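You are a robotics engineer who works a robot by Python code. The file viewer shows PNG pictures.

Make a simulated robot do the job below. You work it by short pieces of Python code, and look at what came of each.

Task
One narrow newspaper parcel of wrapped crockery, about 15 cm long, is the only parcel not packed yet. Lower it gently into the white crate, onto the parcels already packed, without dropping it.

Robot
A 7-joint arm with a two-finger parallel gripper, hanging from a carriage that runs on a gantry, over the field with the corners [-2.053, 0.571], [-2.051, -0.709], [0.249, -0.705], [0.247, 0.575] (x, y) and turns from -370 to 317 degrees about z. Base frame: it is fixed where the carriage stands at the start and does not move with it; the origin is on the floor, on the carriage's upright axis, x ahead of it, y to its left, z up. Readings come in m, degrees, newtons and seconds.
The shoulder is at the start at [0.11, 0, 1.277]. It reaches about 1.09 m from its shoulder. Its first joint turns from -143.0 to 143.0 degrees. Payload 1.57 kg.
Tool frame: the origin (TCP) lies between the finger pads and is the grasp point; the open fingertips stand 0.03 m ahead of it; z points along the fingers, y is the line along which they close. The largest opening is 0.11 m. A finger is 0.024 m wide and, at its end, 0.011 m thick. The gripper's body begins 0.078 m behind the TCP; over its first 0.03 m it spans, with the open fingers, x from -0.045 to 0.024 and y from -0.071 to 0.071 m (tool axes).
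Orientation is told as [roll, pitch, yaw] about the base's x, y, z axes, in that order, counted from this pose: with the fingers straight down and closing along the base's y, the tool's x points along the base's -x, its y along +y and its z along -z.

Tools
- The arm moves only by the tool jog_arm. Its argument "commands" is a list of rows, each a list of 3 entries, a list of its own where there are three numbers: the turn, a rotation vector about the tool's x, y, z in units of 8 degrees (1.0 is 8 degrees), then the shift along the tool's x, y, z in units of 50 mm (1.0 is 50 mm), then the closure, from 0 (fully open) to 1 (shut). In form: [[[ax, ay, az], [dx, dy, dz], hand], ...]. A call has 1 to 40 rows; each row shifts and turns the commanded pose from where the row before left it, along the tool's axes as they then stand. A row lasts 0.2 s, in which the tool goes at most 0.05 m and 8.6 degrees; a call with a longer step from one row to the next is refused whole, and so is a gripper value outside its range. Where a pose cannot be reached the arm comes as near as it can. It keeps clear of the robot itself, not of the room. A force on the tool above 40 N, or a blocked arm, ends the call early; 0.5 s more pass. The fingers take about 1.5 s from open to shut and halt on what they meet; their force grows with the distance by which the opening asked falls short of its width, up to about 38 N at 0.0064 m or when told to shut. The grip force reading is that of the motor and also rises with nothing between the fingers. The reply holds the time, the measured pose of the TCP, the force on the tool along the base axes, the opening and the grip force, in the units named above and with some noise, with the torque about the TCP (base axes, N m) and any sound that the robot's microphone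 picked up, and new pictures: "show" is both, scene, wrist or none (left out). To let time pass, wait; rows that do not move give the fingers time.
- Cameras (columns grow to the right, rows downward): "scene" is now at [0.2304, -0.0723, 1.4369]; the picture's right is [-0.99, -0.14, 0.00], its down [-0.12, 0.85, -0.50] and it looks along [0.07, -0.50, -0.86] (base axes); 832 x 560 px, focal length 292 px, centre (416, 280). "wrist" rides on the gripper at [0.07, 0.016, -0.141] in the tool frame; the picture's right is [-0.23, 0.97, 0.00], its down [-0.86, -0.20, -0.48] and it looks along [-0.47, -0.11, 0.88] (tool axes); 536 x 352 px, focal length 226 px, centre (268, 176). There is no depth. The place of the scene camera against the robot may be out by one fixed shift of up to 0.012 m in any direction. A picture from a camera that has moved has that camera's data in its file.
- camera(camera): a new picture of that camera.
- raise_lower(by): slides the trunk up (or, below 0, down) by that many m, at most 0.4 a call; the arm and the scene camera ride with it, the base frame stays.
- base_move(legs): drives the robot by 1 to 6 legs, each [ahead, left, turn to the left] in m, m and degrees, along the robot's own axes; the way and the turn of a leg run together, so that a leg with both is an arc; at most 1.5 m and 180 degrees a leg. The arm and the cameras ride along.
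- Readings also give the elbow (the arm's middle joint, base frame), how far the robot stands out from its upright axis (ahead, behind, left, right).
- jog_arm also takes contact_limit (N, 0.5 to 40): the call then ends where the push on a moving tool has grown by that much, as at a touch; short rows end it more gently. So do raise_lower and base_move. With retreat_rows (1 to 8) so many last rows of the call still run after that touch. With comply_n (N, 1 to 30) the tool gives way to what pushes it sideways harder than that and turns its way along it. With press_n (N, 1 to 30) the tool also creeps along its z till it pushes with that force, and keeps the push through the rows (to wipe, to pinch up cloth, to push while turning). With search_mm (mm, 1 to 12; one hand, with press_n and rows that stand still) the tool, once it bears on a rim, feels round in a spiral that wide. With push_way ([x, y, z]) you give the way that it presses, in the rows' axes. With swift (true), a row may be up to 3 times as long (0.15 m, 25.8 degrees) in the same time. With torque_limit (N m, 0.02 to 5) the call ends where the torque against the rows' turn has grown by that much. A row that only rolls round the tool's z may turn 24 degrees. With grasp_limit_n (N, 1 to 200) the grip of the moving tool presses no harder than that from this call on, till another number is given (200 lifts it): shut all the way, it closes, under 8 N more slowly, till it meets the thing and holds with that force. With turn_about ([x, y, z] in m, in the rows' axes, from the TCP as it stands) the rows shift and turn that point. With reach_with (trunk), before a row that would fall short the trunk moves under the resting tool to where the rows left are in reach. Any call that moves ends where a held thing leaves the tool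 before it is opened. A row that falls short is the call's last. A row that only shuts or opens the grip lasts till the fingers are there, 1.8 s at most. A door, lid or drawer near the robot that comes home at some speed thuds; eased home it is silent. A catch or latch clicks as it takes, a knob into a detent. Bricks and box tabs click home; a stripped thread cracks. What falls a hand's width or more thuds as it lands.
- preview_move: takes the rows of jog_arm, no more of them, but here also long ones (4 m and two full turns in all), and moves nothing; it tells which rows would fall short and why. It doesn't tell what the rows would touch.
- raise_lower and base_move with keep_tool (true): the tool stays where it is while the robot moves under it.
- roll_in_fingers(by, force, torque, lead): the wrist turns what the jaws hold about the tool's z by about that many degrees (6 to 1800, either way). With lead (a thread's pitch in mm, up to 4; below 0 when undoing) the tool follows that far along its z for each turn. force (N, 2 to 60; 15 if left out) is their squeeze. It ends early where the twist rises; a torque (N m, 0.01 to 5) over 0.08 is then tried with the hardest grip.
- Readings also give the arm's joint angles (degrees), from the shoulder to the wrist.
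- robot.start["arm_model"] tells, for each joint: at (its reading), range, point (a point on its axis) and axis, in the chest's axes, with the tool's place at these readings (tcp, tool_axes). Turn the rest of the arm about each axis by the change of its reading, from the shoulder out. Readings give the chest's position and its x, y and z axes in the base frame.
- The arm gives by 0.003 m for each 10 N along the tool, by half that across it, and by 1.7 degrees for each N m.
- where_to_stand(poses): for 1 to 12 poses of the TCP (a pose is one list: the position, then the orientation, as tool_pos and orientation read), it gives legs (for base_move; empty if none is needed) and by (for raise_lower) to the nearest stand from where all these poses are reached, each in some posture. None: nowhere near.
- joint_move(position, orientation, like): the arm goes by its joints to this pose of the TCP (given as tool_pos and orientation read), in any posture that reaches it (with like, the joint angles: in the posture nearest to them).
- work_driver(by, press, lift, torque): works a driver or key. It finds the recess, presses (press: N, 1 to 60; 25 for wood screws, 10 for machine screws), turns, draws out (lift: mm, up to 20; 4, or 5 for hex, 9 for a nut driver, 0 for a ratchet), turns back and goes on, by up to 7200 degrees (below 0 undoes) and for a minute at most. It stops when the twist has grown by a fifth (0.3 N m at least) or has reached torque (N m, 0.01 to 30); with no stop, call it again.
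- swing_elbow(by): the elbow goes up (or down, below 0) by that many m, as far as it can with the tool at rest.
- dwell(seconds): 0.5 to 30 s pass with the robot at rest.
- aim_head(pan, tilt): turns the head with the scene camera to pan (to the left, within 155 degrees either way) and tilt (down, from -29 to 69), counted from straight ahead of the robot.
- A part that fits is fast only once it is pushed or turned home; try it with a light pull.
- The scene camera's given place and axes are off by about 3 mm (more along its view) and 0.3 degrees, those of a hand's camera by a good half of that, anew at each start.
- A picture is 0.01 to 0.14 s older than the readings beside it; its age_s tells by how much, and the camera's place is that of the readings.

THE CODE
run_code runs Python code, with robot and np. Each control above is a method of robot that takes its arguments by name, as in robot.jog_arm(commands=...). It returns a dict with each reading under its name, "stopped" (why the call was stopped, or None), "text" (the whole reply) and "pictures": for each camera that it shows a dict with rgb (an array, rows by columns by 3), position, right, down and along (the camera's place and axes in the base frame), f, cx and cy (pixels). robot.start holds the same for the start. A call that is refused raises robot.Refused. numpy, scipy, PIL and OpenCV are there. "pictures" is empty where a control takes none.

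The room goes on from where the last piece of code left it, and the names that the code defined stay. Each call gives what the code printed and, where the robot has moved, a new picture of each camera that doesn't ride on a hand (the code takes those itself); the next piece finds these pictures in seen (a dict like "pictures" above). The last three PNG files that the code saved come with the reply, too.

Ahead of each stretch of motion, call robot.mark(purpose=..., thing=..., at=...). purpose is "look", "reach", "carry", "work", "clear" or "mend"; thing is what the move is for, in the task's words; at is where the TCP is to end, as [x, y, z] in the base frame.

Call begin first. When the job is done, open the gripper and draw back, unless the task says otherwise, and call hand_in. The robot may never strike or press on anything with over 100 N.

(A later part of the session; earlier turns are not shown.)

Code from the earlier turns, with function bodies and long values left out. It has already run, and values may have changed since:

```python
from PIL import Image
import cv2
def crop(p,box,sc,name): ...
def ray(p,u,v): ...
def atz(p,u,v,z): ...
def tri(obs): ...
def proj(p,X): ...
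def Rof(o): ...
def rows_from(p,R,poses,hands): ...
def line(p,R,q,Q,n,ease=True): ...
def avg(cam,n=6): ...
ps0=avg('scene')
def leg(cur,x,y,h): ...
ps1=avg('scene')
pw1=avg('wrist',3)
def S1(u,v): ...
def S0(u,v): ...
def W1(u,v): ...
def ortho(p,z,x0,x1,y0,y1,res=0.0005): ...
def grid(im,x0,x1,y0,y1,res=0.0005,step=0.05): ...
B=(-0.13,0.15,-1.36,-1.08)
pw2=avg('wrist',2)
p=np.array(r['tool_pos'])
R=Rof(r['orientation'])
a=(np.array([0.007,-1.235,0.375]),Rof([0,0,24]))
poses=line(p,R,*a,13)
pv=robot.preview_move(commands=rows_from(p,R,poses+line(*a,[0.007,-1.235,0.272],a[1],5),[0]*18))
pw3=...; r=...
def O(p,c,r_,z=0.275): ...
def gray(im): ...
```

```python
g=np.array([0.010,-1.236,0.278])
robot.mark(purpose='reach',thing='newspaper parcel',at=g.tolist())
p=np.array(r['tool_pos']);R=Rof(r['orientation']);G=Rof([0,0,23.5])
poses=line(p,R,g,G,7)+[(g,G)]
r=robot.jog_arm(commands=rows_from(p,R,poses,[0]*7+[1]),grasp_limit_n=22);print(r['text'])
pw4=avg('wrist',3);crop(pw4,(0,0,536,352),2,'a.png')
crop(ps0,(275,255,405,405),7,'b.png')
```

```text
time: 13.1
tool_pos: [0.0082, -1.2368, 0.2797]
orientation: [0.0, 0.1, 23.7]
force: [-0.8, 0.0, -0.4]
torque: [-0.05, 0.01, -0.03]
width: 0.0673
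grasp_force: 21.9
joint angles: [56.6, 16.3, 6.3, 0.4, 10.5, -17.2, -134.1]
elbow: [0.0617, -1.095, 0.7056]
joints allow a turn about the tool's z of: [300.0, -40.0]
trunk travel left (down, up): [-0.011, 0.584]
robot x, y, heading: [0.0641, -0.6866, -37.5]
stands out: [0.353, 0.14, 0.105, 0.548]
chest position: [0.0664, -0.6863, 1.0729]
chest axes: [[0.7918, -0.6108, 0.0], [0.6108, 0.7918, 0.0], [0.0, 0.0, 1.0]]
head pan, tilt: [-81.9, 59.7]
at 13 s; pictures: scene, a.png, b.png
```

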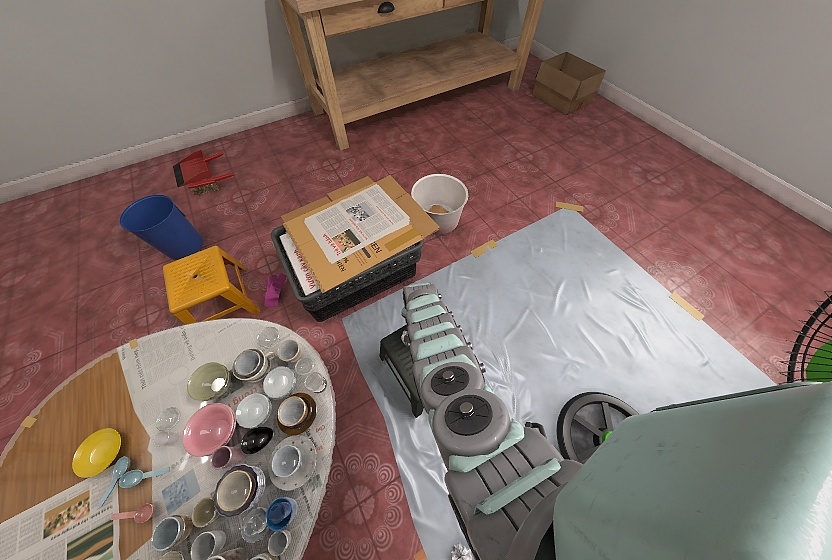

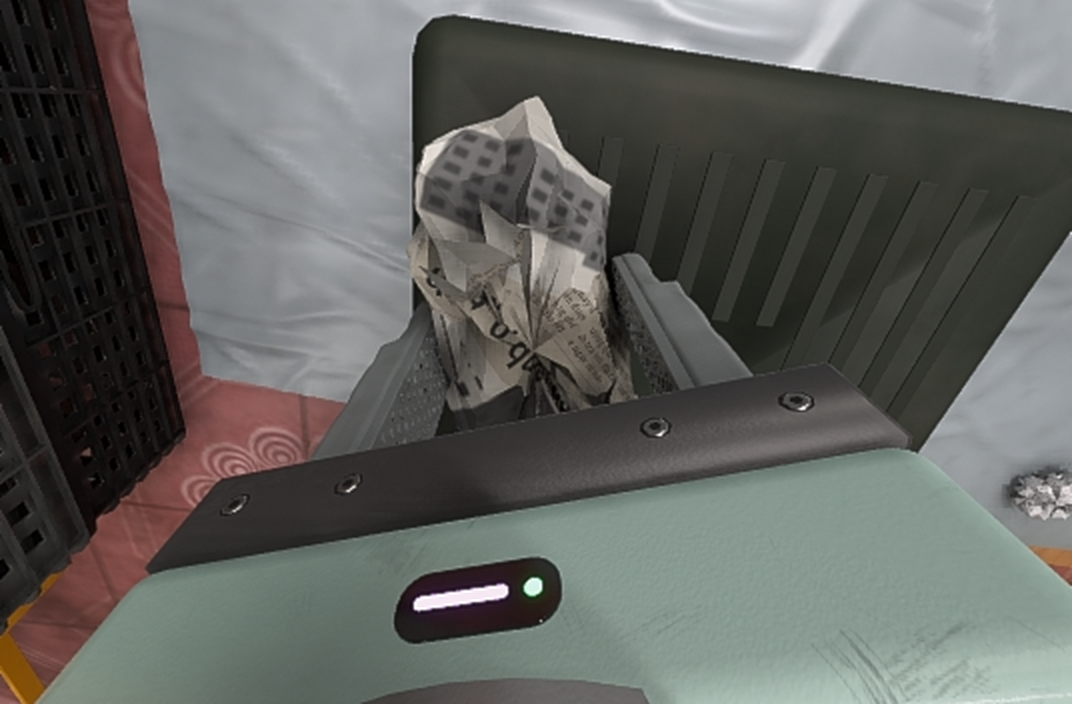

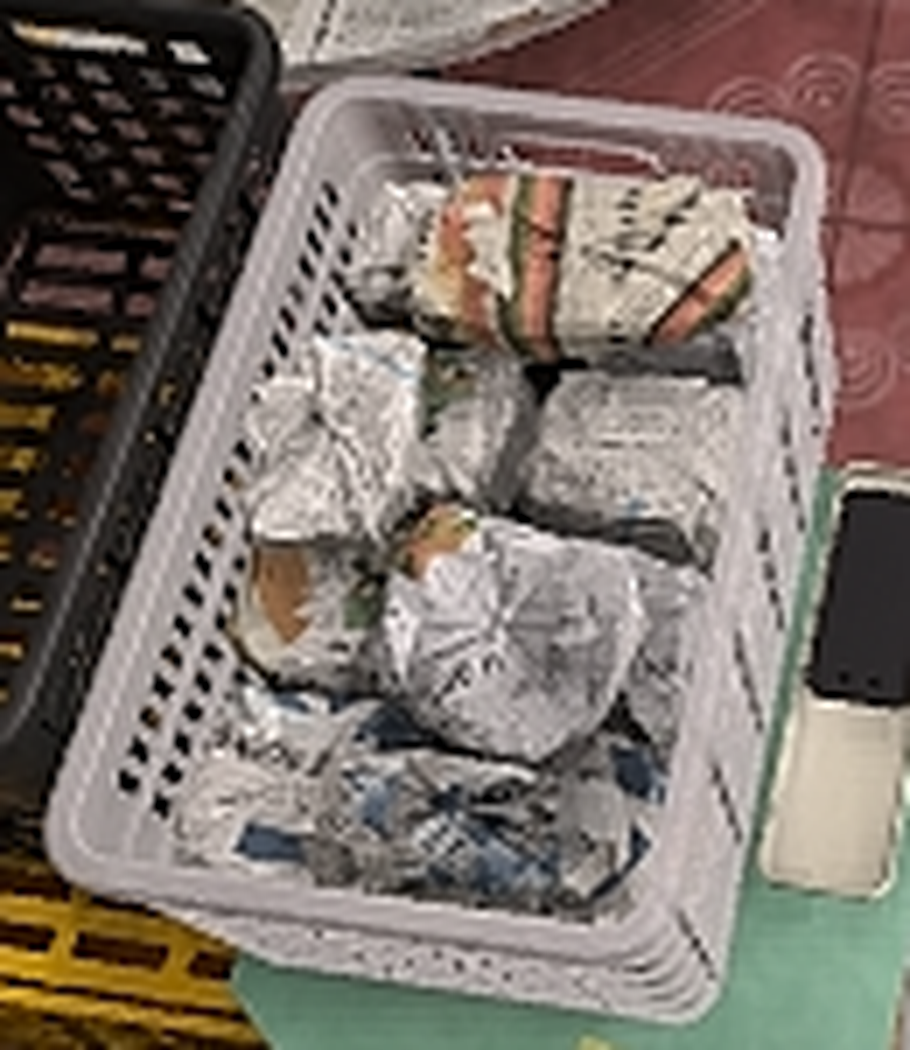

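```python
print('cup',tri([(ps0,401.5,190.5),(ps1,307.5,415)]),tri([(ps0,361.5,179),(ps1,232,431)]),tri([(ps0,362.5,199),(ps1,259,484)]),tri([(ps0,327.5,201),(ps1,200,521)]))
rg=r
p=np.array(r['tool_pos']);R=Rof(r['orientation'])
from scipy.interpolate import CubicSpline, PchipInterpolator
def path(pts,yaws,n):
    pts=np.array(pts,float);s=np.r_[0,np.cumsum(np.linalg.norm(np.diff(pts,axis=0),axis=1))];s/=s[-1]
    f=PchipInterpolator(s,pts);fy=PchipInterpolator(s,yaws)
    v=np.minimum(1,np.minimum((np.arange(n)+0.7)/4,(n-np.arange(n)-0.3)/4));t=np.cumsum(v)/v.sum()
    return [(f(x),Rof([0,0,float(fy(x))])) for x in t]
for up in (0,0.1,0.2,0.3):
  for yf in (0,180):
    for name,mid in (('straight',[[0.05,-1.17,0.55],[0.27,-0.86,0.60]]),('arc',[[0.10,-1.19,0.54],[0.46,-0.92,0.60]])):
        pts=[p+[0,0,up]]+([p+[0,0,up+0.07]] if up<0.15 else [])+[np.array(m) if m[2]>p[2]+up else np.array([m[0],m[1],p[2]+up]) for m in mid]+[np.array([0.5,-0.52,0.59])]
        pts=np.array(pts)-[0,0,up]
        s=np.r_[0,np.cumsum(np.linalg.norm(np.diff(pts[:,:2],axis=0),axis=1))];s/=s[-1]
        poses=path(pts,23.7+(yf-23.7)*s,34)
        try: t=robot.preview_move(commands=rows_from(p,R,poses,[1]*34))['text']
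        except Exception as e: t=str(e)
        print(up,yf,name,t[:260].replace('\n',' | '))
```

```text
cup (array([ 0.4518, -1.1341,  0.4382]), array([0.0009, 0.0009])) (array([ 0.6738, -1.2113,  0.416 ]), array([0.0016, 0.0016])) (array([ 0.6159, -1.027 ,  0.4645]), array([0.0007, 0.0007])) (array([ 0.7928, -1.0288,  0.4256]), array([0.0003, 0.0003]))
0 0 straight would fall short: row 15, 16, 17, 18, 19, 20, 21, 22, 23, 24, 25, 26, 27, 28, 29, 30, 31, 32, 33, 34 (row 15: joint 3, 4, 6 at its end (1 is at the shoulder); short by 0.04 m and 1.0 degrees; another posture of the arm reaches the last pose; with reach_with th
0 0 arc every row is in reach
0 180 straight would fall short: row 15, 16, 17, 18, 19, 20, 21, 22 (row 15: joint 3, 4, 6 at its end (1 is at the shoulder); short by 0.04 m and 7.0 degrees; another posture of the arm reaches the last pose; with reach_with the robot looks for a place from which the rows ar
0 180 arc every row is in reach
0.1 0 straight would fall short: row 14, 15, 16, 17, 18, 19, 20, 21, 22, 23, 24, 25, 26, 27, 28, 29, 30, 31, 32, 33, 34 (row 14: joint 3, 4 at its end (1 is at the shoulder); short by 0.005 m and 0.0 degrees; another posture of the arm reaches the last pose; with reach_with 
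0.1 0 arc every row is in reach
0.1 180 straight would fall short: row 14, 15, 16, 17, 18, 19, 20, 21 (row 14: joint 3, 4 at its end (1 is at the shoulder); short by 0.005 m and 1.0 degrees; another posture of the arm reaches the last pose; with reach_with the robot looks for a place from which the rows are 
0.1 180 arc every row is in reach
0.2 0 straight every row is in reach
0.2 0 arc every row is in reach
0.2 180 straight every row is in reach
0.2 180 arc every row is in reach
0.3 0 straight every row is in reach
0.3 0 arc every row is in reach
0.3 180 straight every row is in reach
0.3 180 arc every row is in reach
at 13 s; pictures: scene
```

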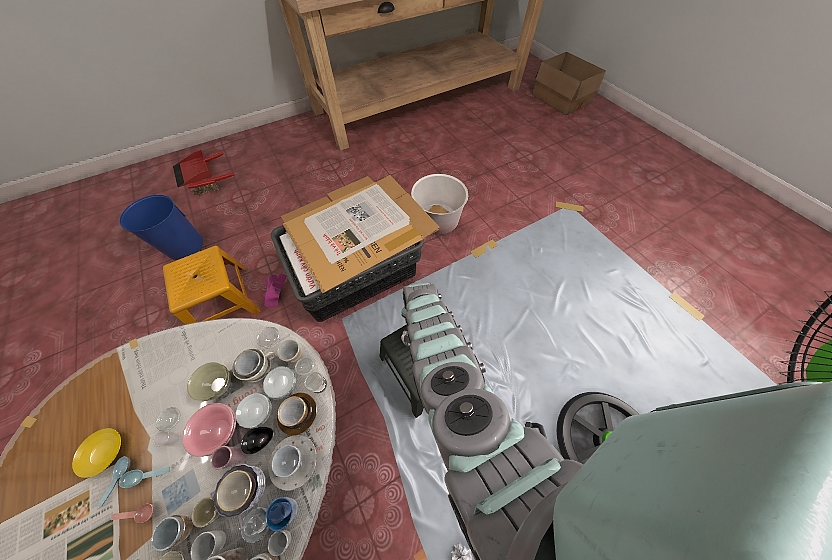

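```python
robot.mark(purpose='look',thing='white crate',at=list(r['tool_pos']))
r=robot.aim_head(pan=80,tilt=64);print(r['text'])
ps5=avg('scene',8);print(ps5['position'])
u,v=proj(ps5,[0.54,-0.43,0.42]);print(u,v)
c5=(int(u)-80,int(v)-80)
crop(ps5,(c5[0],c5[1],c5[0]+160,c5[1]+170),6,'a.png')
C=(0.35,0.73,-0.69,-0.17)
Image.fromarray(np.hstack([grid(ortho(q,0.37,*C),*C) for q in (ps0,ps5)])).save('b.png')
```

```text
time: 16.0
tool_pos: [0.0082, -1.2368, 0.2797]
orientation: [0.0, 0.1, 23.7]
force: [0.3, 0.1, 0.1]
torque: [0.02, -0.02, -0.02]
width: 0.0673
grasp_force: 21.7
joint angles: [56.6, 16.3, 6.3, 0.4, 10.5, -17.2, -134.1]
elbow: [0.0618, -1.0954, 0.7077]
trunk travel left (down, up): [-0.011, 0.584]
robot x, y, heading: [0.0641, -0.6866, -37.5]
stands out: [0.353, 0.14, 0.105, 0.548]
chest position: [0.0665, -0.6863, 1.0729]
chest axes: [[0.7918, -0.6108, 0.0], [0.6108, 0.7918, 0.0], [0.0, 0.0, 1.0]]
head pan, tilt: [79.9, 64.0]
[ 0.2893 -0.7758  1.3118]
390.15012098095195 284.5967352065125
at 16 s; pictures: scene, a.png, b.png
```

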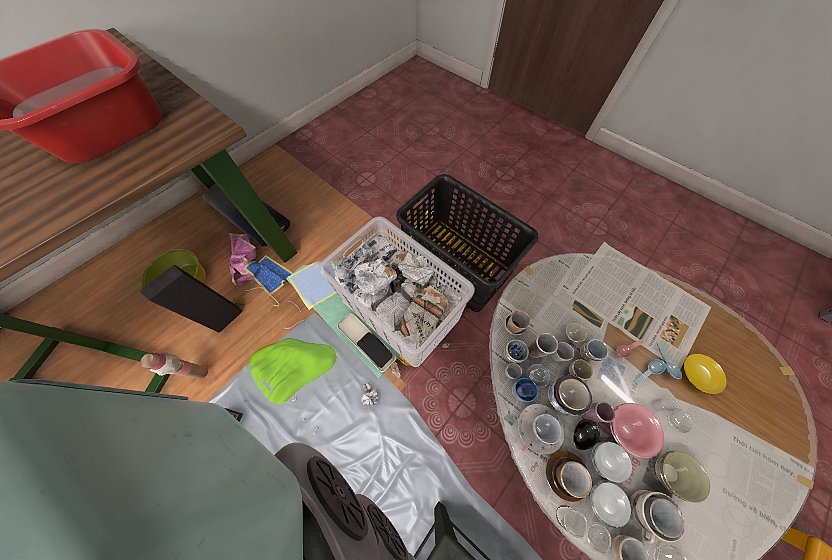

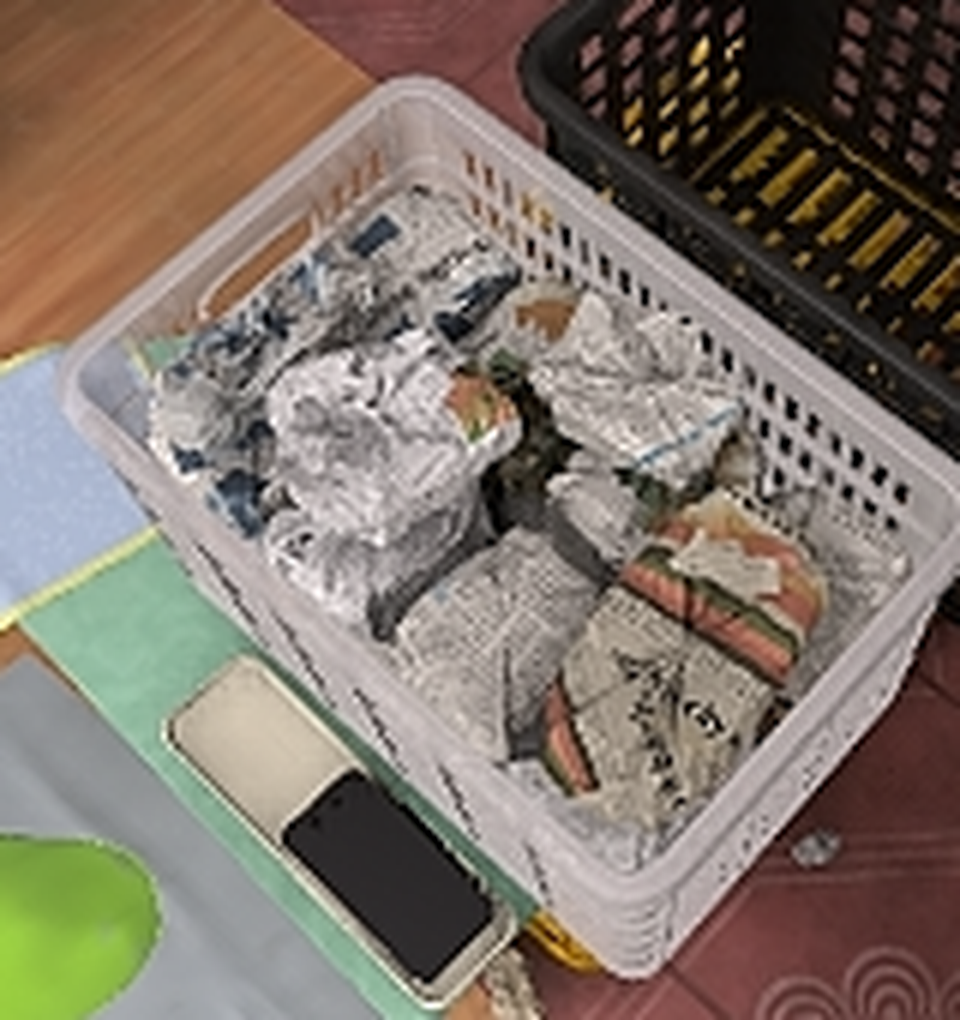

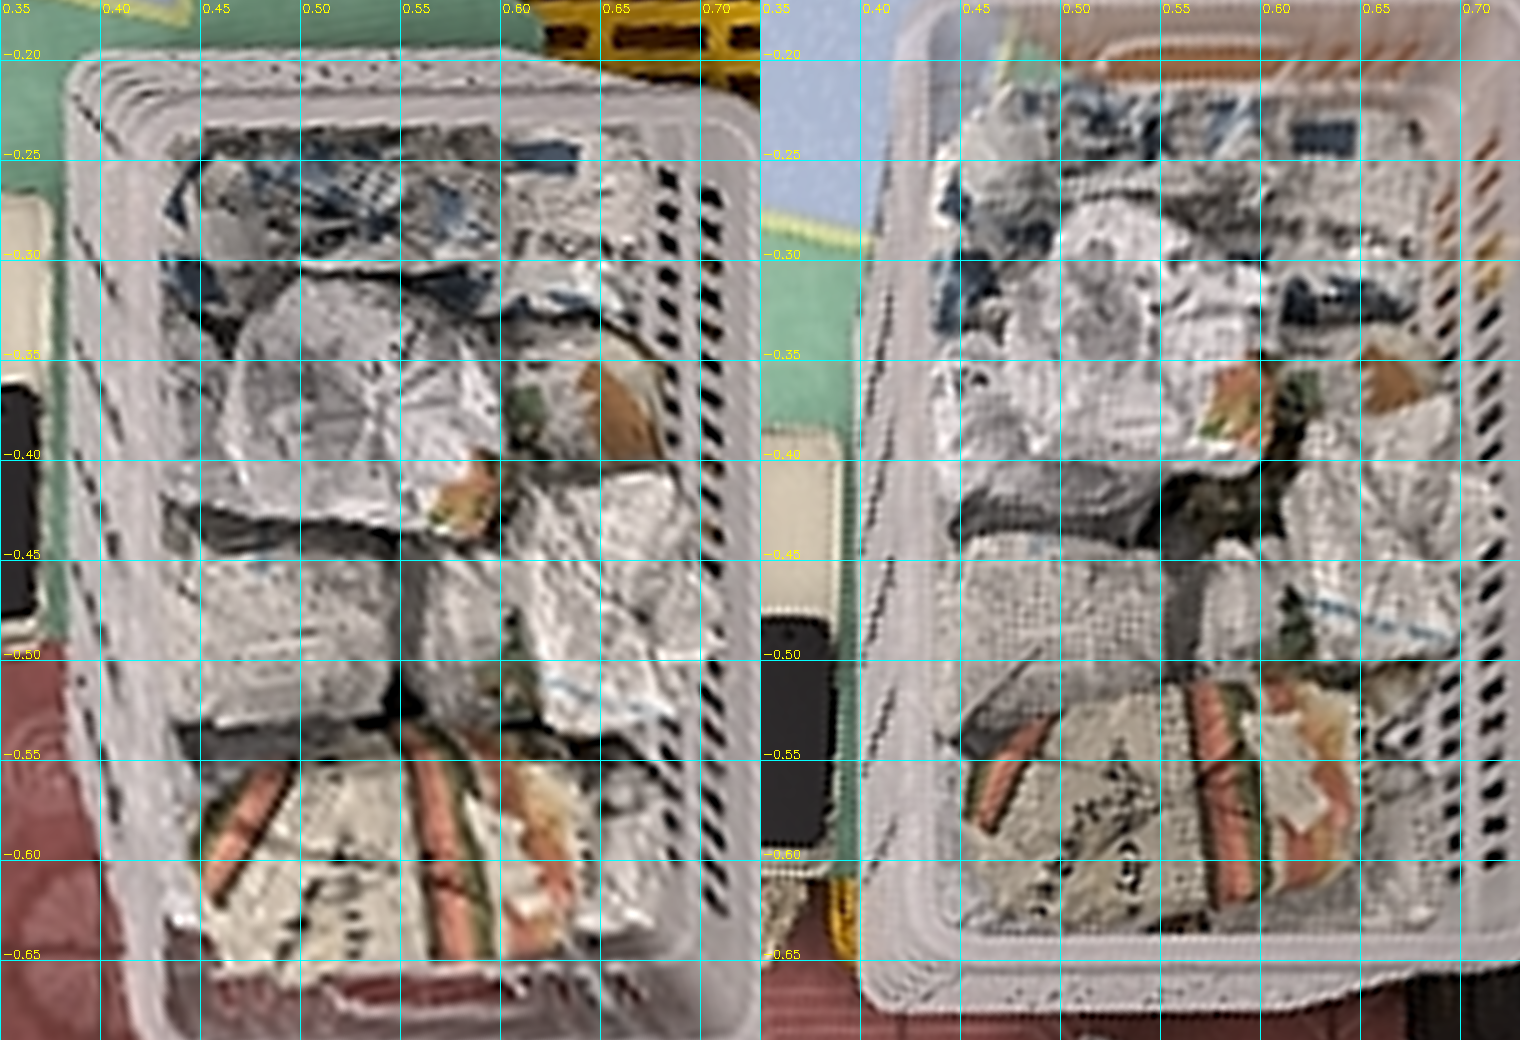

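```python
def OC(p,c,r_,z=0.37):
    X=[C[0]+c*0.0005,C[3]-r_*0.0005,z];u,v=proj(p,X);return (p,u,v)
for n,a_,b_ in [('floor blue dot',(260,563),(1040,547)),('green on low',(515,640),(1297,625)),('round orange',(465,500),(1235,405)),('round green',(442,520),(1212,430)),('stripe mark',(445,885),(1222,778)),('blue line a',(550,685),(1305,603)),('blue line b',(672,718),(1450,638)),('blue patch',(545,158),(1322,136)),('brown',(600,372),(1385,360)),('stripe2',(215,895),(985,828)),('floor corner',(375,555),(1155,555))]:
    print(n,tri([OC(ps0,*a_),OC(ps5,b_[0]-760,b_[1])]))
def A0(u,v): return (ps0,275+u/7,255+v/7)
def A5(u,v): return (ps5,c5[0]+u/6,c5[1]+v/6)
for a_,b_ in [((62,850),(420,85)),((650,935),(70,385)),((805,135),(635,895))]:
    print('rim',tri([A0(*a_),A5(*b_)]))
# dense sweep
zs=np.arange(0.30,0.50,0.002);res=0.002
best=None
for dx in (0.006,0.008,0.010,0.012):
    q=dict(ps5);q['position']=ps5['position']-[dx,0,0]
    vol=[]
    for z in zs:
        a_=ortho(ps0,z,*C,res=res).astype('float32');b_=ortho(q,z,*C,res=res).astype('float32')
        G_=lambda x:cv2.GaussianBlur(x,(0,0),5)
        ma,mb=G_(a_),G_(b_)
        n=(G_(a_*b_)-ma*mb).sum(2)/np.sqrt(((G_(a_*a_)-ma*ma).sum(2)+20)*((G_(b_*b_)-mb*mb).sum(2)+20))
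        vol.append(cv2.GaussianBlur(n-np.abs(ma-mb).mean(2)/100,(0,0),2))
    vol=np.array(vol);sc=vol.max(0)[30:230,45:170].mean();print(dx,sc)
    if best is None or sc>best[0]: best=(sc,vol)
H=zs[best[1].argmax(0)]
im=cv2.applyColorMap(((H-0.3)/0.2*255).astype('uint8'),cv2.COLORMAP_JET)[...,::-1]
im=grid(cv2.resize(im,None,fx=4,fy=4,interpolation=0),*C)
for i in range(10,H.shape[0],12):
    for j in range(10,H.shape[1],12):
        if best[1][:,i,j].max()>0.4: cv2.putText(im,'%d'%round(H[i,j]*1000),(j*4-12,i*4+4),0,0.4,(0,0,0),1)
Image.fromarray(im).save('a.png')
Image.fromarray(np.hstack([grid(ortho(q,0.41,*C),*C) for q in (ps0,ps5)])).save('b.png')
```

```text
floor blue dot (array([ 0.4826, -0.4479,  0.381 ]), array([0.005, 0.005]))
green on low (array([ 0.6092, -0.4865,  0.3809]), array([0.0052, 0.0052]))
round orange (array([ 0.5647, -0.3998,  0.4328]), array([0.0028, 0.0028]))
round green (array([ 0.5548, -0.4102,  0.4298]), array([0.0028, 0.0028]))
stripe mark (array([ 0.5537, -0.5762,  0.443 ]), array([0.0044, 0.0044]))
blue line a (array([ 0.6035, -0.4894,  0.4258]), array([0.0007, 0.0007]))
blue line b (array([ 0.6669, -0.5062,  0.425 ]), array([0.0041, 0.0041]))
blue patch (array([ 0.6216, -0.2469,  0.3842]), array([0.004, 0.004]))
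brown (array([ 0.6531, -0.3545,  0.3779]), array([0.0058, 0.0058]))
stripe2 (array([ 0.4507, -0.5938,  0.4169]), array([0.0031, 0.0031]))
floor corner (array([ 0.5425, -0.448 ,  0.3698]), array([0.0048, 0.0048]))
rim (array([ 0.6979, -0.221 ,  0.4408]), array([0.0041, 0.0041]))
rim (array([ 0.4163, -0.2229,  0.4383]), array([0.0061, 0.0061]))
rim (array([ 0.4204, -0.6531,  0.4525]), array([0.0033, 0.0033]))
0.006 0.38459212
0.008 0.44856316
0.01 0.43063563
0.012 0.3582429
at 16 s; pictures: a.png, b.png
```

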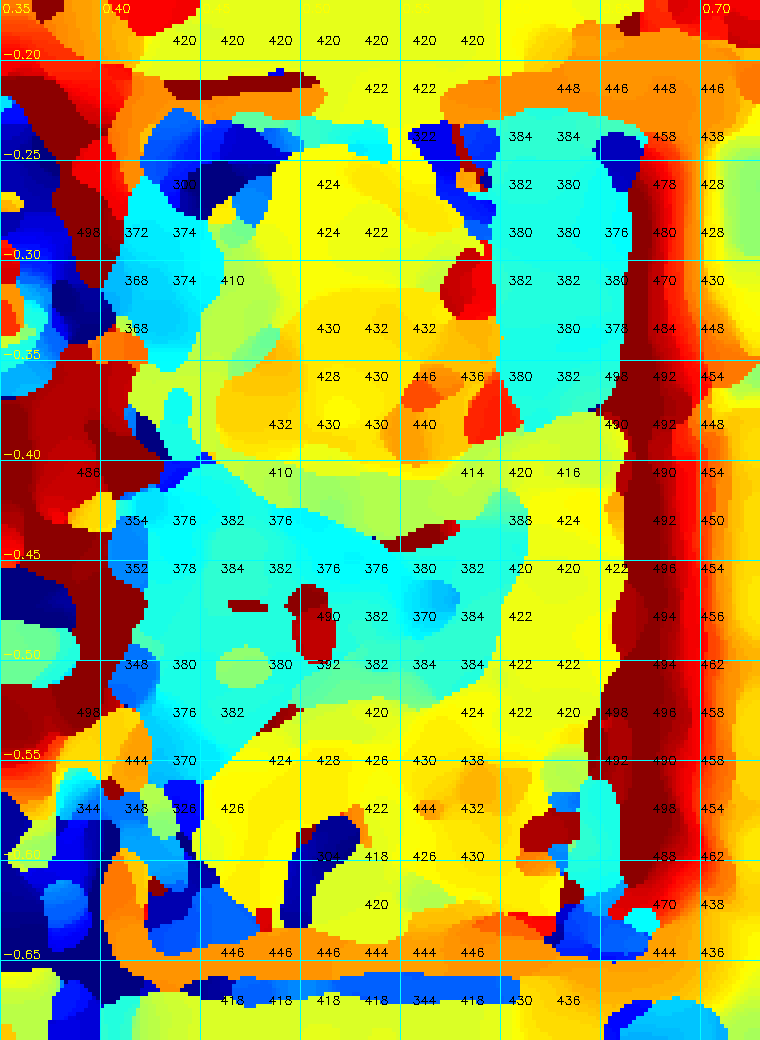

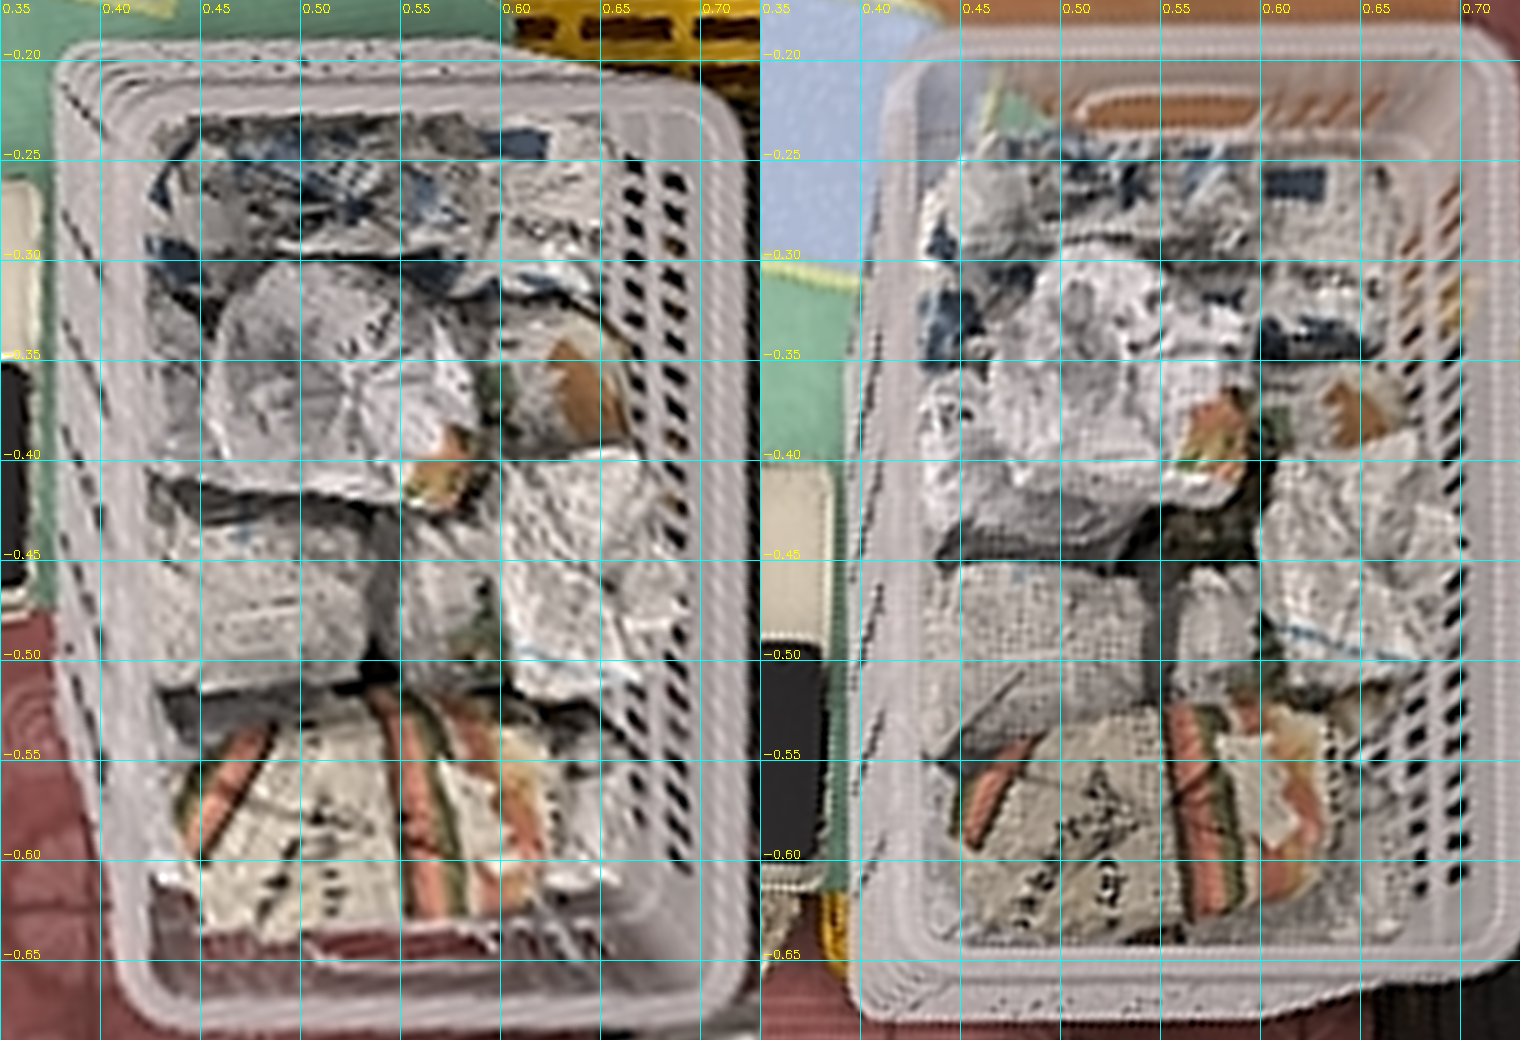

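```python
robot.mark(purpose='carry',thing='newspaper parcel',at=[0.512,-0.469,0.54])
r=robot.raise_lower(by=0.2);print(r['text'])
pw6=avg('wrist',3);ps6=avg('scene',6);crop(pw6,(0,0,536,352),2,'a.png')
p=np.array(r['tool_pos']);R=Rof(r['orientation'])
pts=np.array([p,[0.075,-1.15,0.54],[0.30,-0.86,0.59],[0.46,-0.58,0.58],[0.512,-0.469,0.54]])
s=np.r_[0,np.cumsum(np.linalg.norm(np.diff(pts[:,:2],axis=0),axis=1))];s/=s[-1]
poses=path(pts,23.7+(2-23.7)*s,28)
rows=rows_from(p,R,poses,[1]*28);print(max(np.linalg.norm(x[1]) for x in rows))
allp=poses+line(*poses[-1],[0.512,-0.469,0.405],poses[-1][1],8)
print(robot.preview_move(commands=rows_from(p,R,allp,[1]*36))['text'])
```

```text
time: 19.1
tool_pos: [0.0087, -1.2364, 0.4785]
orientation: [0.0, 0.1, 23.7]
force: [1.0, -0.6, -1.0]
torque: [0.01, 0.02, -0.02]
width: 0.0673
grasp_force: 22.5
joint angles: [54.9, 16.2, 7.2, 0.4, 12.0, -17.3, -134.6]
elbow: [0.066, -1.093, 0.905]
trunk travel left (down, up): [-0.211, 0.384]
robot x, y, heading: [0.0641, -0.6866, -37.5]
stands out: [0.351, 0.14, 0.106, 0.547]
chest position: [0.0649, -0.6867, 1.2711]
chest axes: [[0.7918, -0.6108, -0.0001], [0.6108, 0.7918, 0.0], [0.0, -0.0001, 1.0]]
head pan, tilt: [79.9, 64.0]
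0.7934637590001231
would fall short: row 34, 35, 36 (row 34: the arm is stretched; short by 0.008 m and 0.0 degrees; the last pose is in reach with the trunk moved by -0.1 m; with reach_with the robot looks for a place from which the rows are in reach)
at 19 s; pictures: scene, a.png
```

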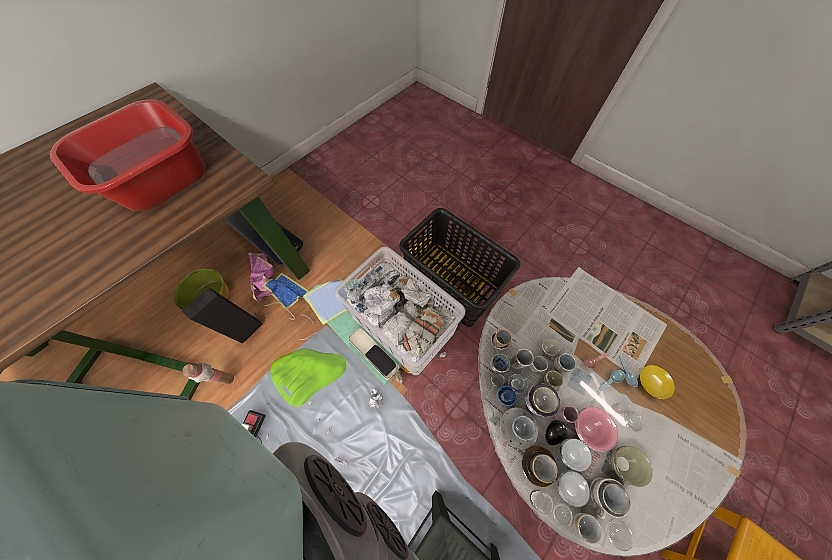

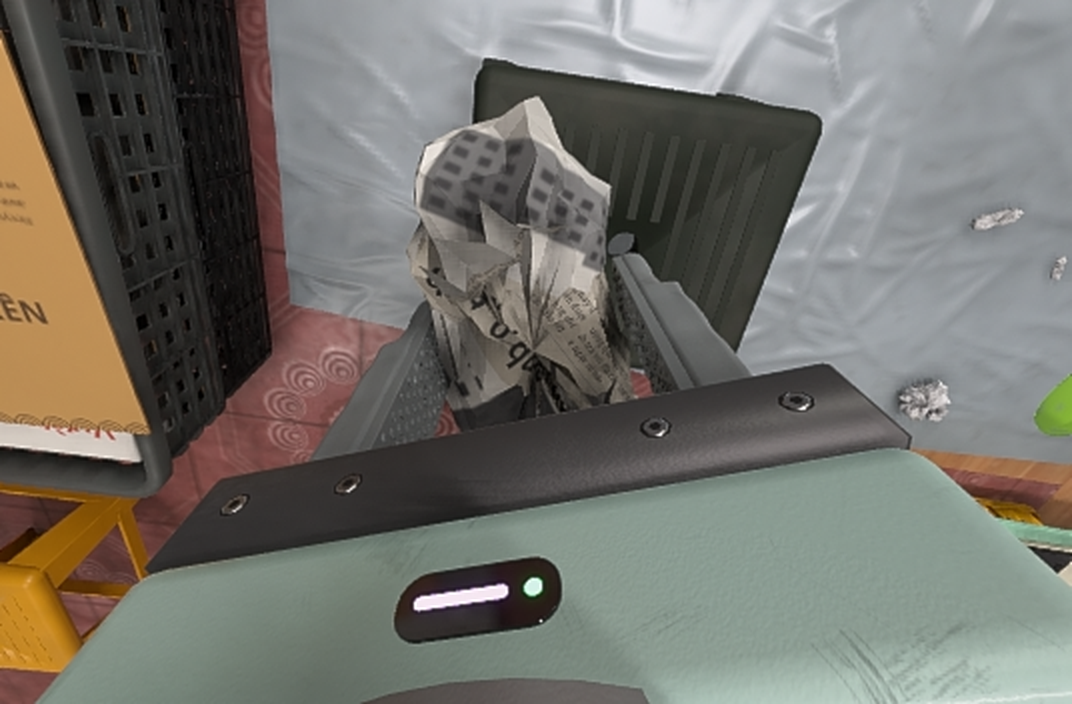

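```python
pts=np.array([p,[0.075,-1.15,0.54],[0.30,-0.86,0.59],[0.44,-0.61,0.59],[0.512,-0.469,0.58]])
s=np.r_[0,np.cumsum(np.linalg.norm(np.diff(pts[:,:2],axis=0),axis=1))];s/=s[-1]
poses=path(pts,23.7+(2-23.7)*s,30)
rows=rows_from(p,R,poses,[1]*30)
t=robot.preview_move(commands=rows)['text'];print(t)
if 'every row' in t:
    robot.mark(purpose='carry',thing='newspaper parcel',at=[0.512,-0.469,0.58])
    r=robot.jog_arm(commands=rows);print(r['text'])
    pw7=avg('wrist',3);ps7=avg('scene',4);crop(pw7,(0,0,536,352),2,'a.png')
    Image.fromarray(np.hstack([grid(ortho(q,0.41,*C),*C) for q in (ps0,pw7)])).save('b.png')
```

```text
every row is in reach
time: 25.6
tool_pos: [0.5159, -0.4709, 0.5799]
orientation: [0.1, 0.0, 1.6]
force: [-0.7, 0.2, -1.7]
torque: [0.03, -0.01, 0.03]
width: 0.0674
grasp_force: 21.8
joint angles: [-36.2, 3.7, -27.7, 16.1, -54.1, -28.7, 18.0]
elbow: [0.317, -0.538, 0.9157]
joints allow a turn about the tool's z of: [150.0, -190.0]
trunk travel left (down, up): [-0.211, 0.384]
robot x, y, heading: [0.064, -0.6866, -37.5]
stands out: [0.324, 0.14, 0.512, 0.106]
chest position: [0.0649, -0.6869, 1.2712]
chest axes: [[0.7918, -0.6108, 0.0], [0.6108, 0.7918, -0.0001], [0.0, 0.0001, 1.0]]
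head pan, tilt: [79.9, 64.0]
at 26 s; pictures: scene, a.png, b.png
```

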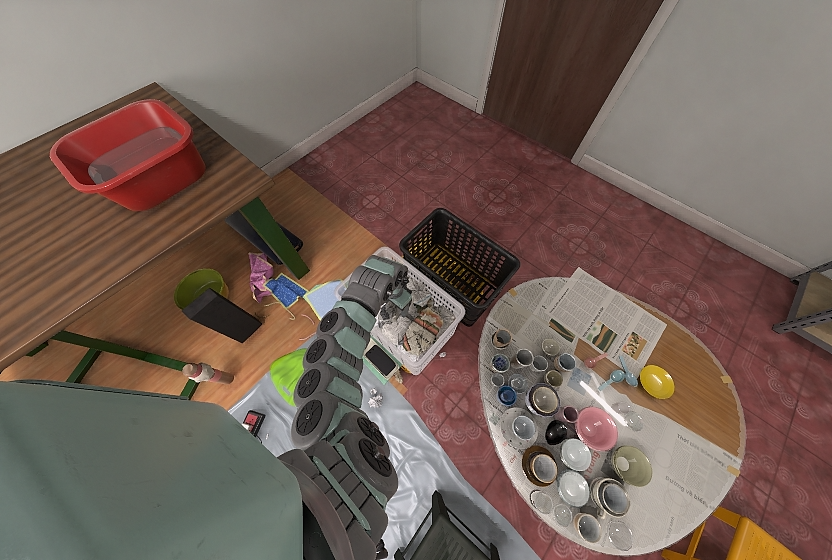

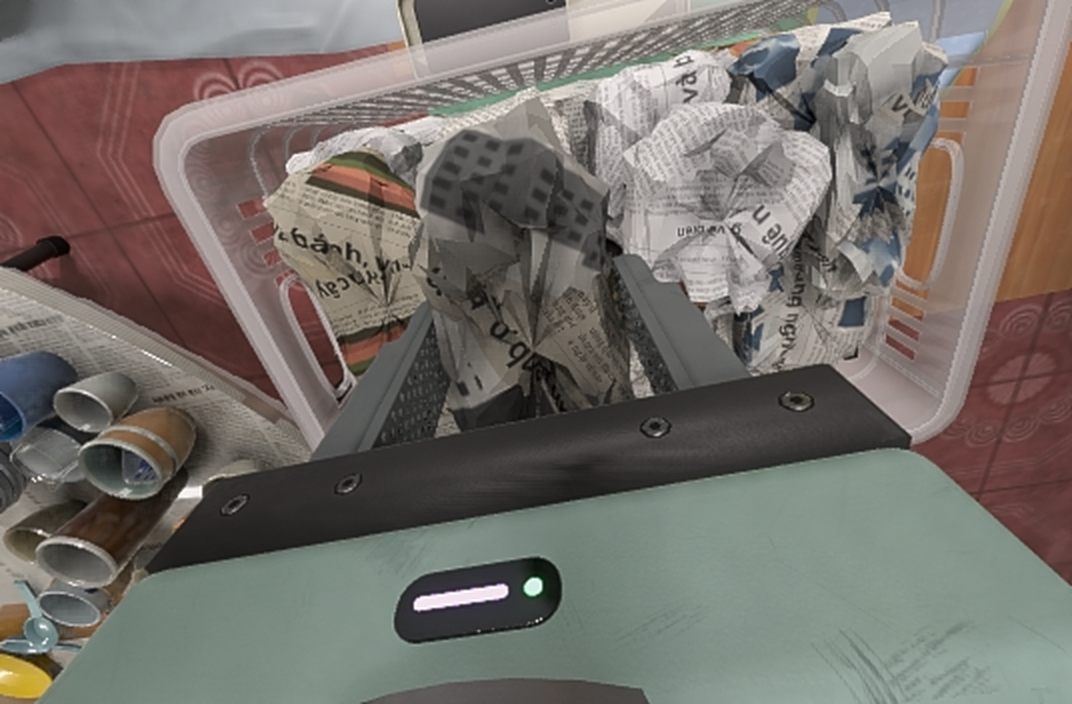

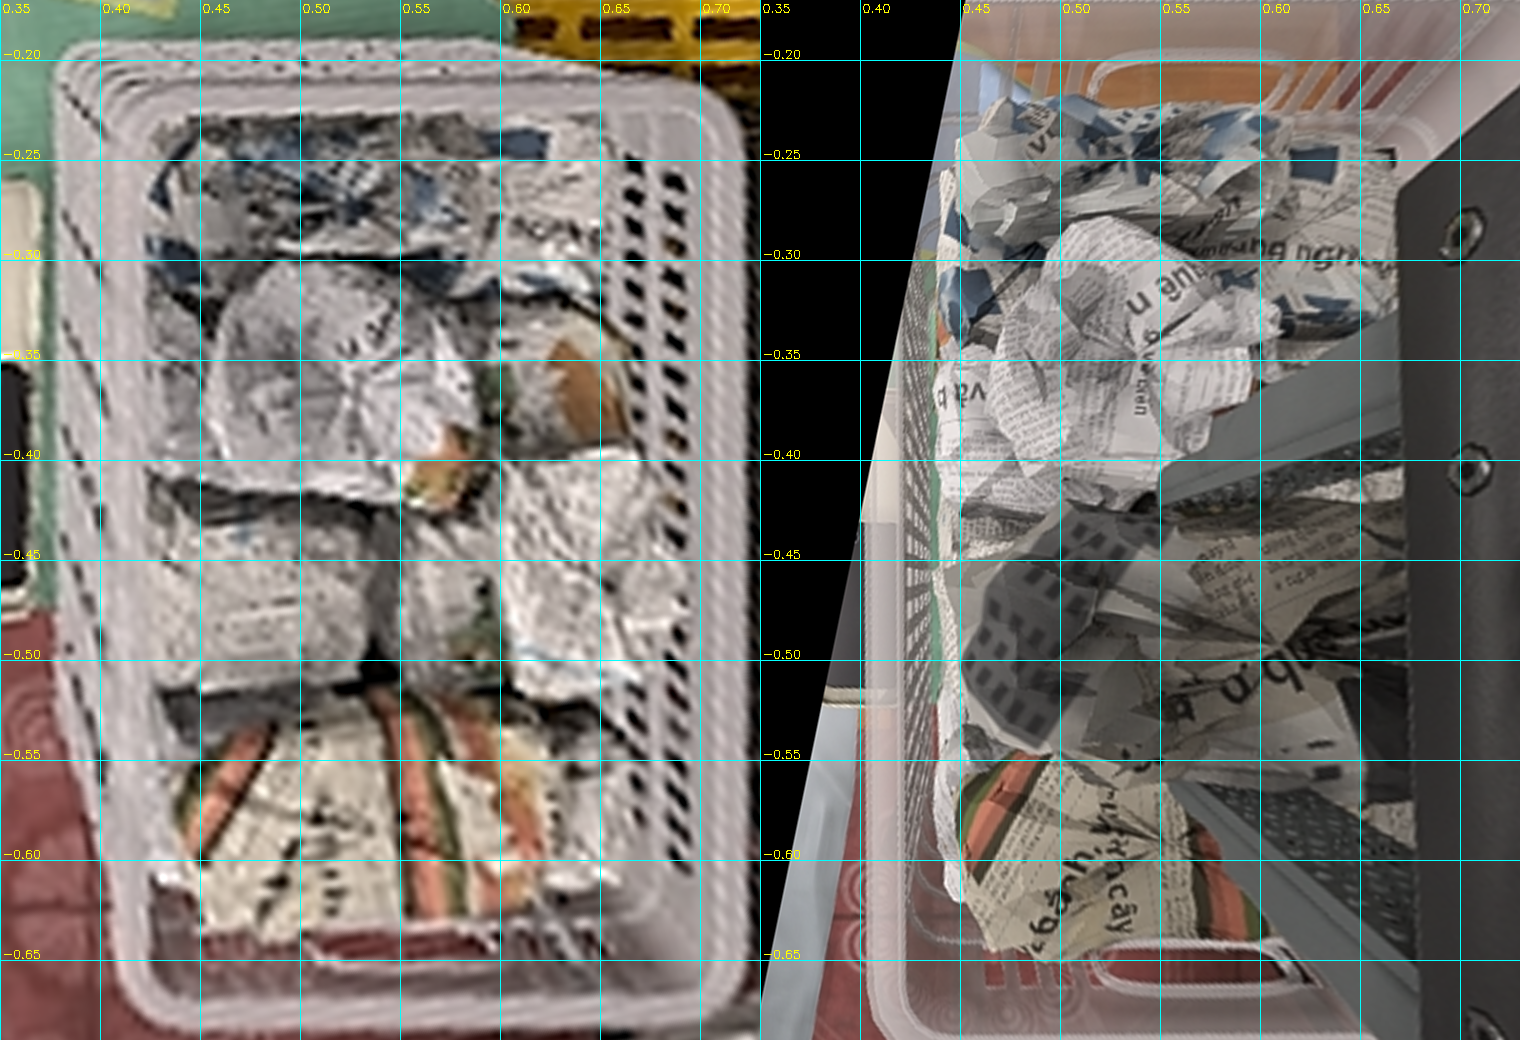

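```python
robot.mark(purpose='carry',thing='newspaper parcel',at=[0.516,-0.471,0.42])
r=robot.raise_lower(by=-0.09);print(r['text'])
pw8=avg('wrist',4);ps8=avg('scene',6);crop(pw8,(0,0,536,352),2,'a.png')
C2=(0.38,0.66,-0.66,-0.30)
Image.fromarray(np.hstack([grid(ortho(q,0.415,*C2),*C2) for q in (pw7,pw8)])).save('b.png')
u,v=proj(ps8,[0.52,-0.47,0.45]);crop(ps8,(int(u)-50,int(v)-50,int(u)+50,int(v)+50),9,'c.png')
```

```text
time: 27.2
tool_pos: [0.5156, -0.4709, 0.4903]
orientation: [0.0, 0.1, 1.6]
force: [0.0, -0.1, -1.7]
torque: [0.01, 0.07, 0.01]
width: 0.0674
grasp_force: 21.5
joint angles: [-37.0, 3.8, -27.2, 16.2, -53.2, -28.8, 18.2]
elbow: [0.3199, -0.541, 0.822]
trunk travel left (down, up): [-0.121, 0.474]
robot x, y, heading: [0.0641, -0.6866, -37.5]
stands out: [0.325, 0.14, 0.513, 0.106]
chest position: [0.0648, -0.6863, 1.183]
chest axes: [[0.7918, -0.6108, 0.0002], [0.6108, 0.7918, 0.0], [-0.0002, 0.0001, 1.0]]
head pan, tilt: [79.9, 64.0]
at 27 s; pictures: scene, a.png, b.png, c.png
```

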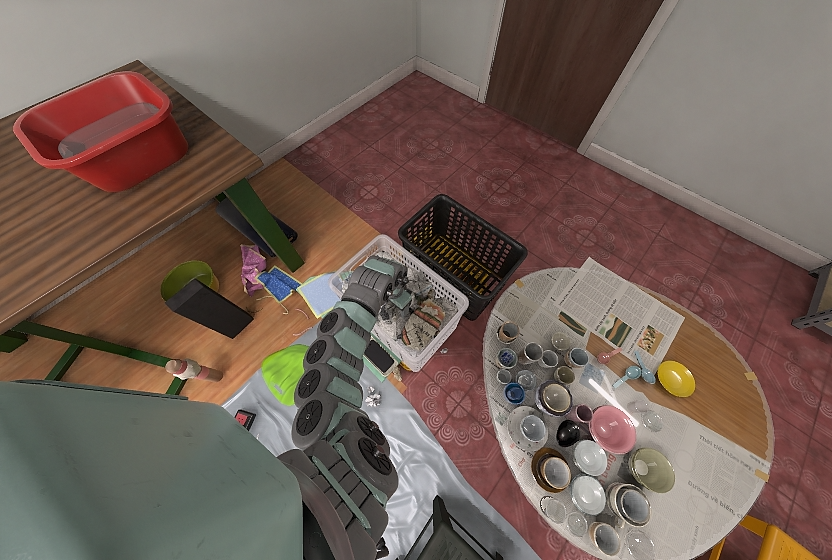

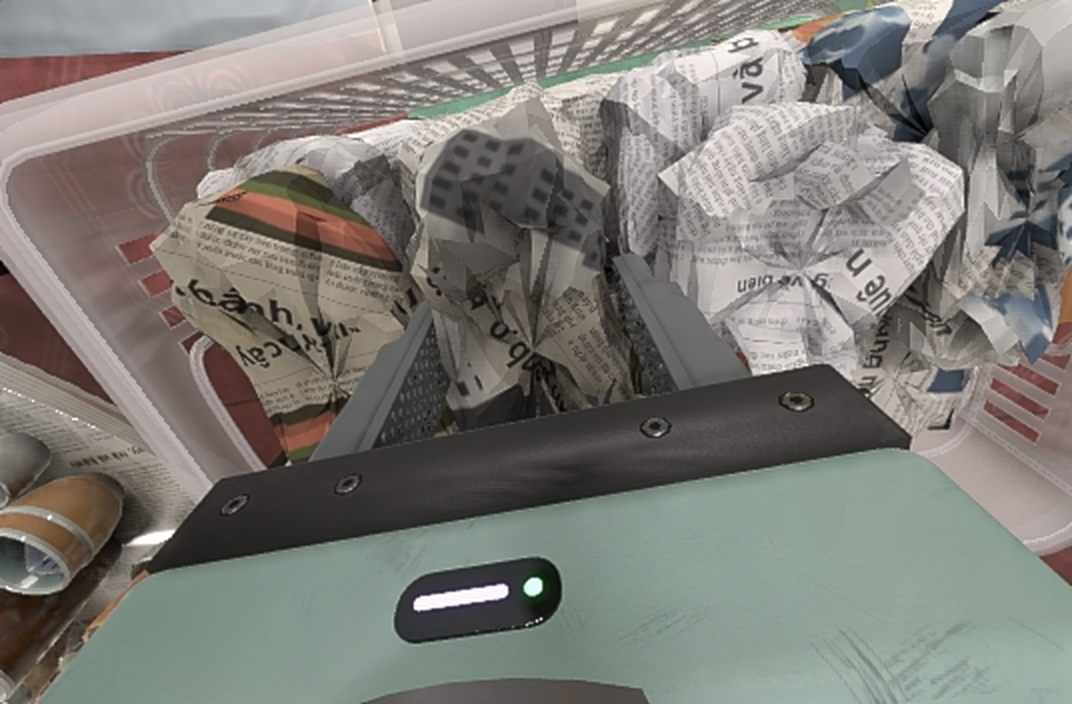

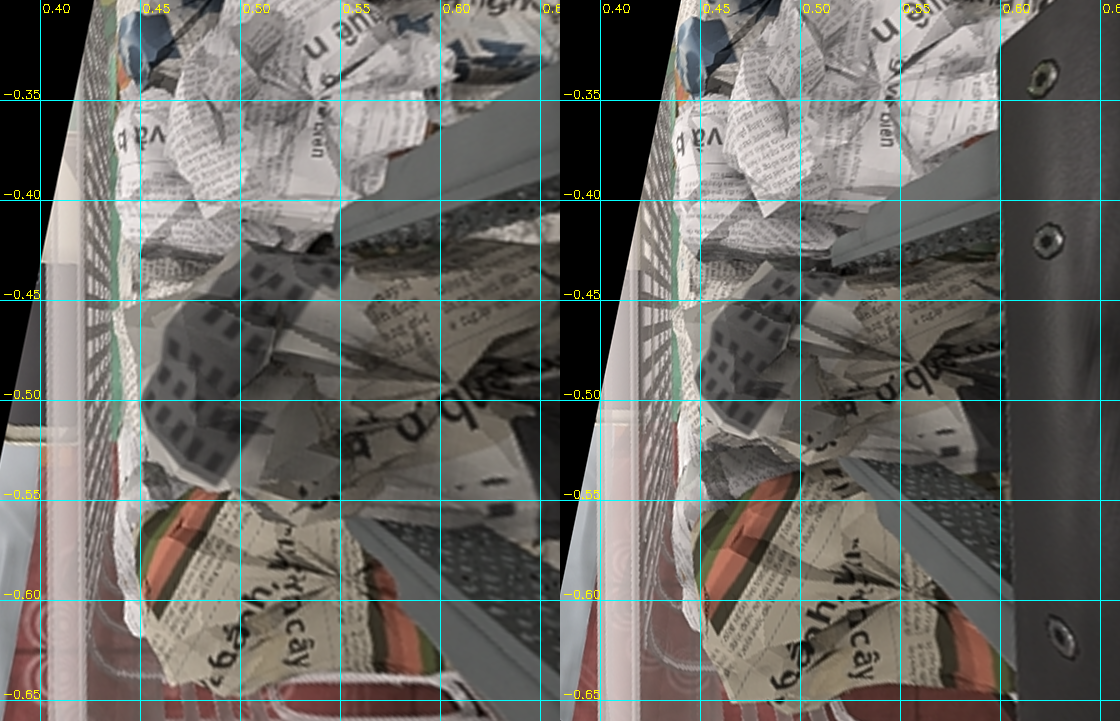

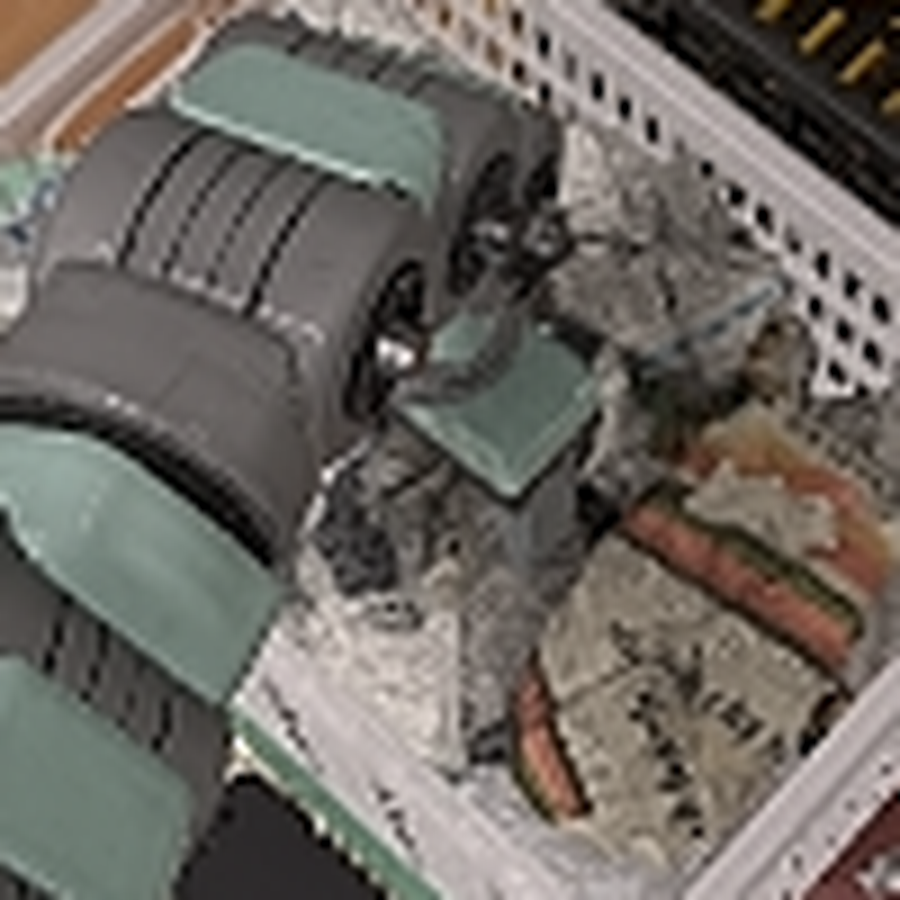

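```python
p=np.array(r['tool_pos']);R=Rof(r['orientation'])
robot.mark(purpose='carry',thing='newspaper parcel',at=[0.516,-0.469,0.42])
zs_=list(np.arange(p[2]-0.005,0.439,-0.005))+list(np.arange(0.437,0.404,-0.0025))
poses=[(np.array([0.516,p[1]+(-0.469-p[1])*min(1,(i+1)/4),z]),R) for i,z in enumerate(zs_)]
rows=rows_from(p,R,poses,[1]*len(poses))
t=robot.preview_move(commands=rows)['text'];print(t,len(rows))
if 'every row' in t:
    r=robot.jog_arm(commands=rows,contact_limit=3);print(r['text'])
    pw9=avg('wrist',4);ps9=avg('scene',6);crop(pw9,(0,0,536,352),2,'a.png')
    crop(ps9,(int(u)-50,int(v)-50,int(u)+50,int(v)+50),9,'c.png')
```

```text
every row is in reach 24
time: 29.9
tool_pos: [0.5159, -0.4698, 0.4467]
orientation: [0.0, 0.0, 1.6]
force: [0.0, 0.3, -0.8]
torque: [-0.03, 0.01, 0.01]
width: 0.0674
grasp_force: 21.6
joint angles: [-33.1, 5.0, -24.8, 12.3, -48.9, -25.9, 24.5]
elbow: [0.3358, -0.5556, 0.8029]
joints allow a turn about the tool's z of: [140.0, -200.0]
trunk travel left (down, up): [-0.121, 0.474]
robot x, y, heading: [0.0641, -0.6866, -37.5]
stands out: [0.325, 0.14, 0.513, 0.105]
chest position: [0.0647, -0.6862, 1.1829]
chest axes: [[0.7918, -0.6108, 0.0], [0.6108, 0.7918, 0.0], [0.0, 0.0, 1.0]]
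head pan, tilt: [79.9, 64.0]
stopped in row 11: the force on the tool changed by as much as was asked; the commanded pose now lies on the row's line, as far along as the tool got
at 30 s; pictures: scene, a.png, c.png
```

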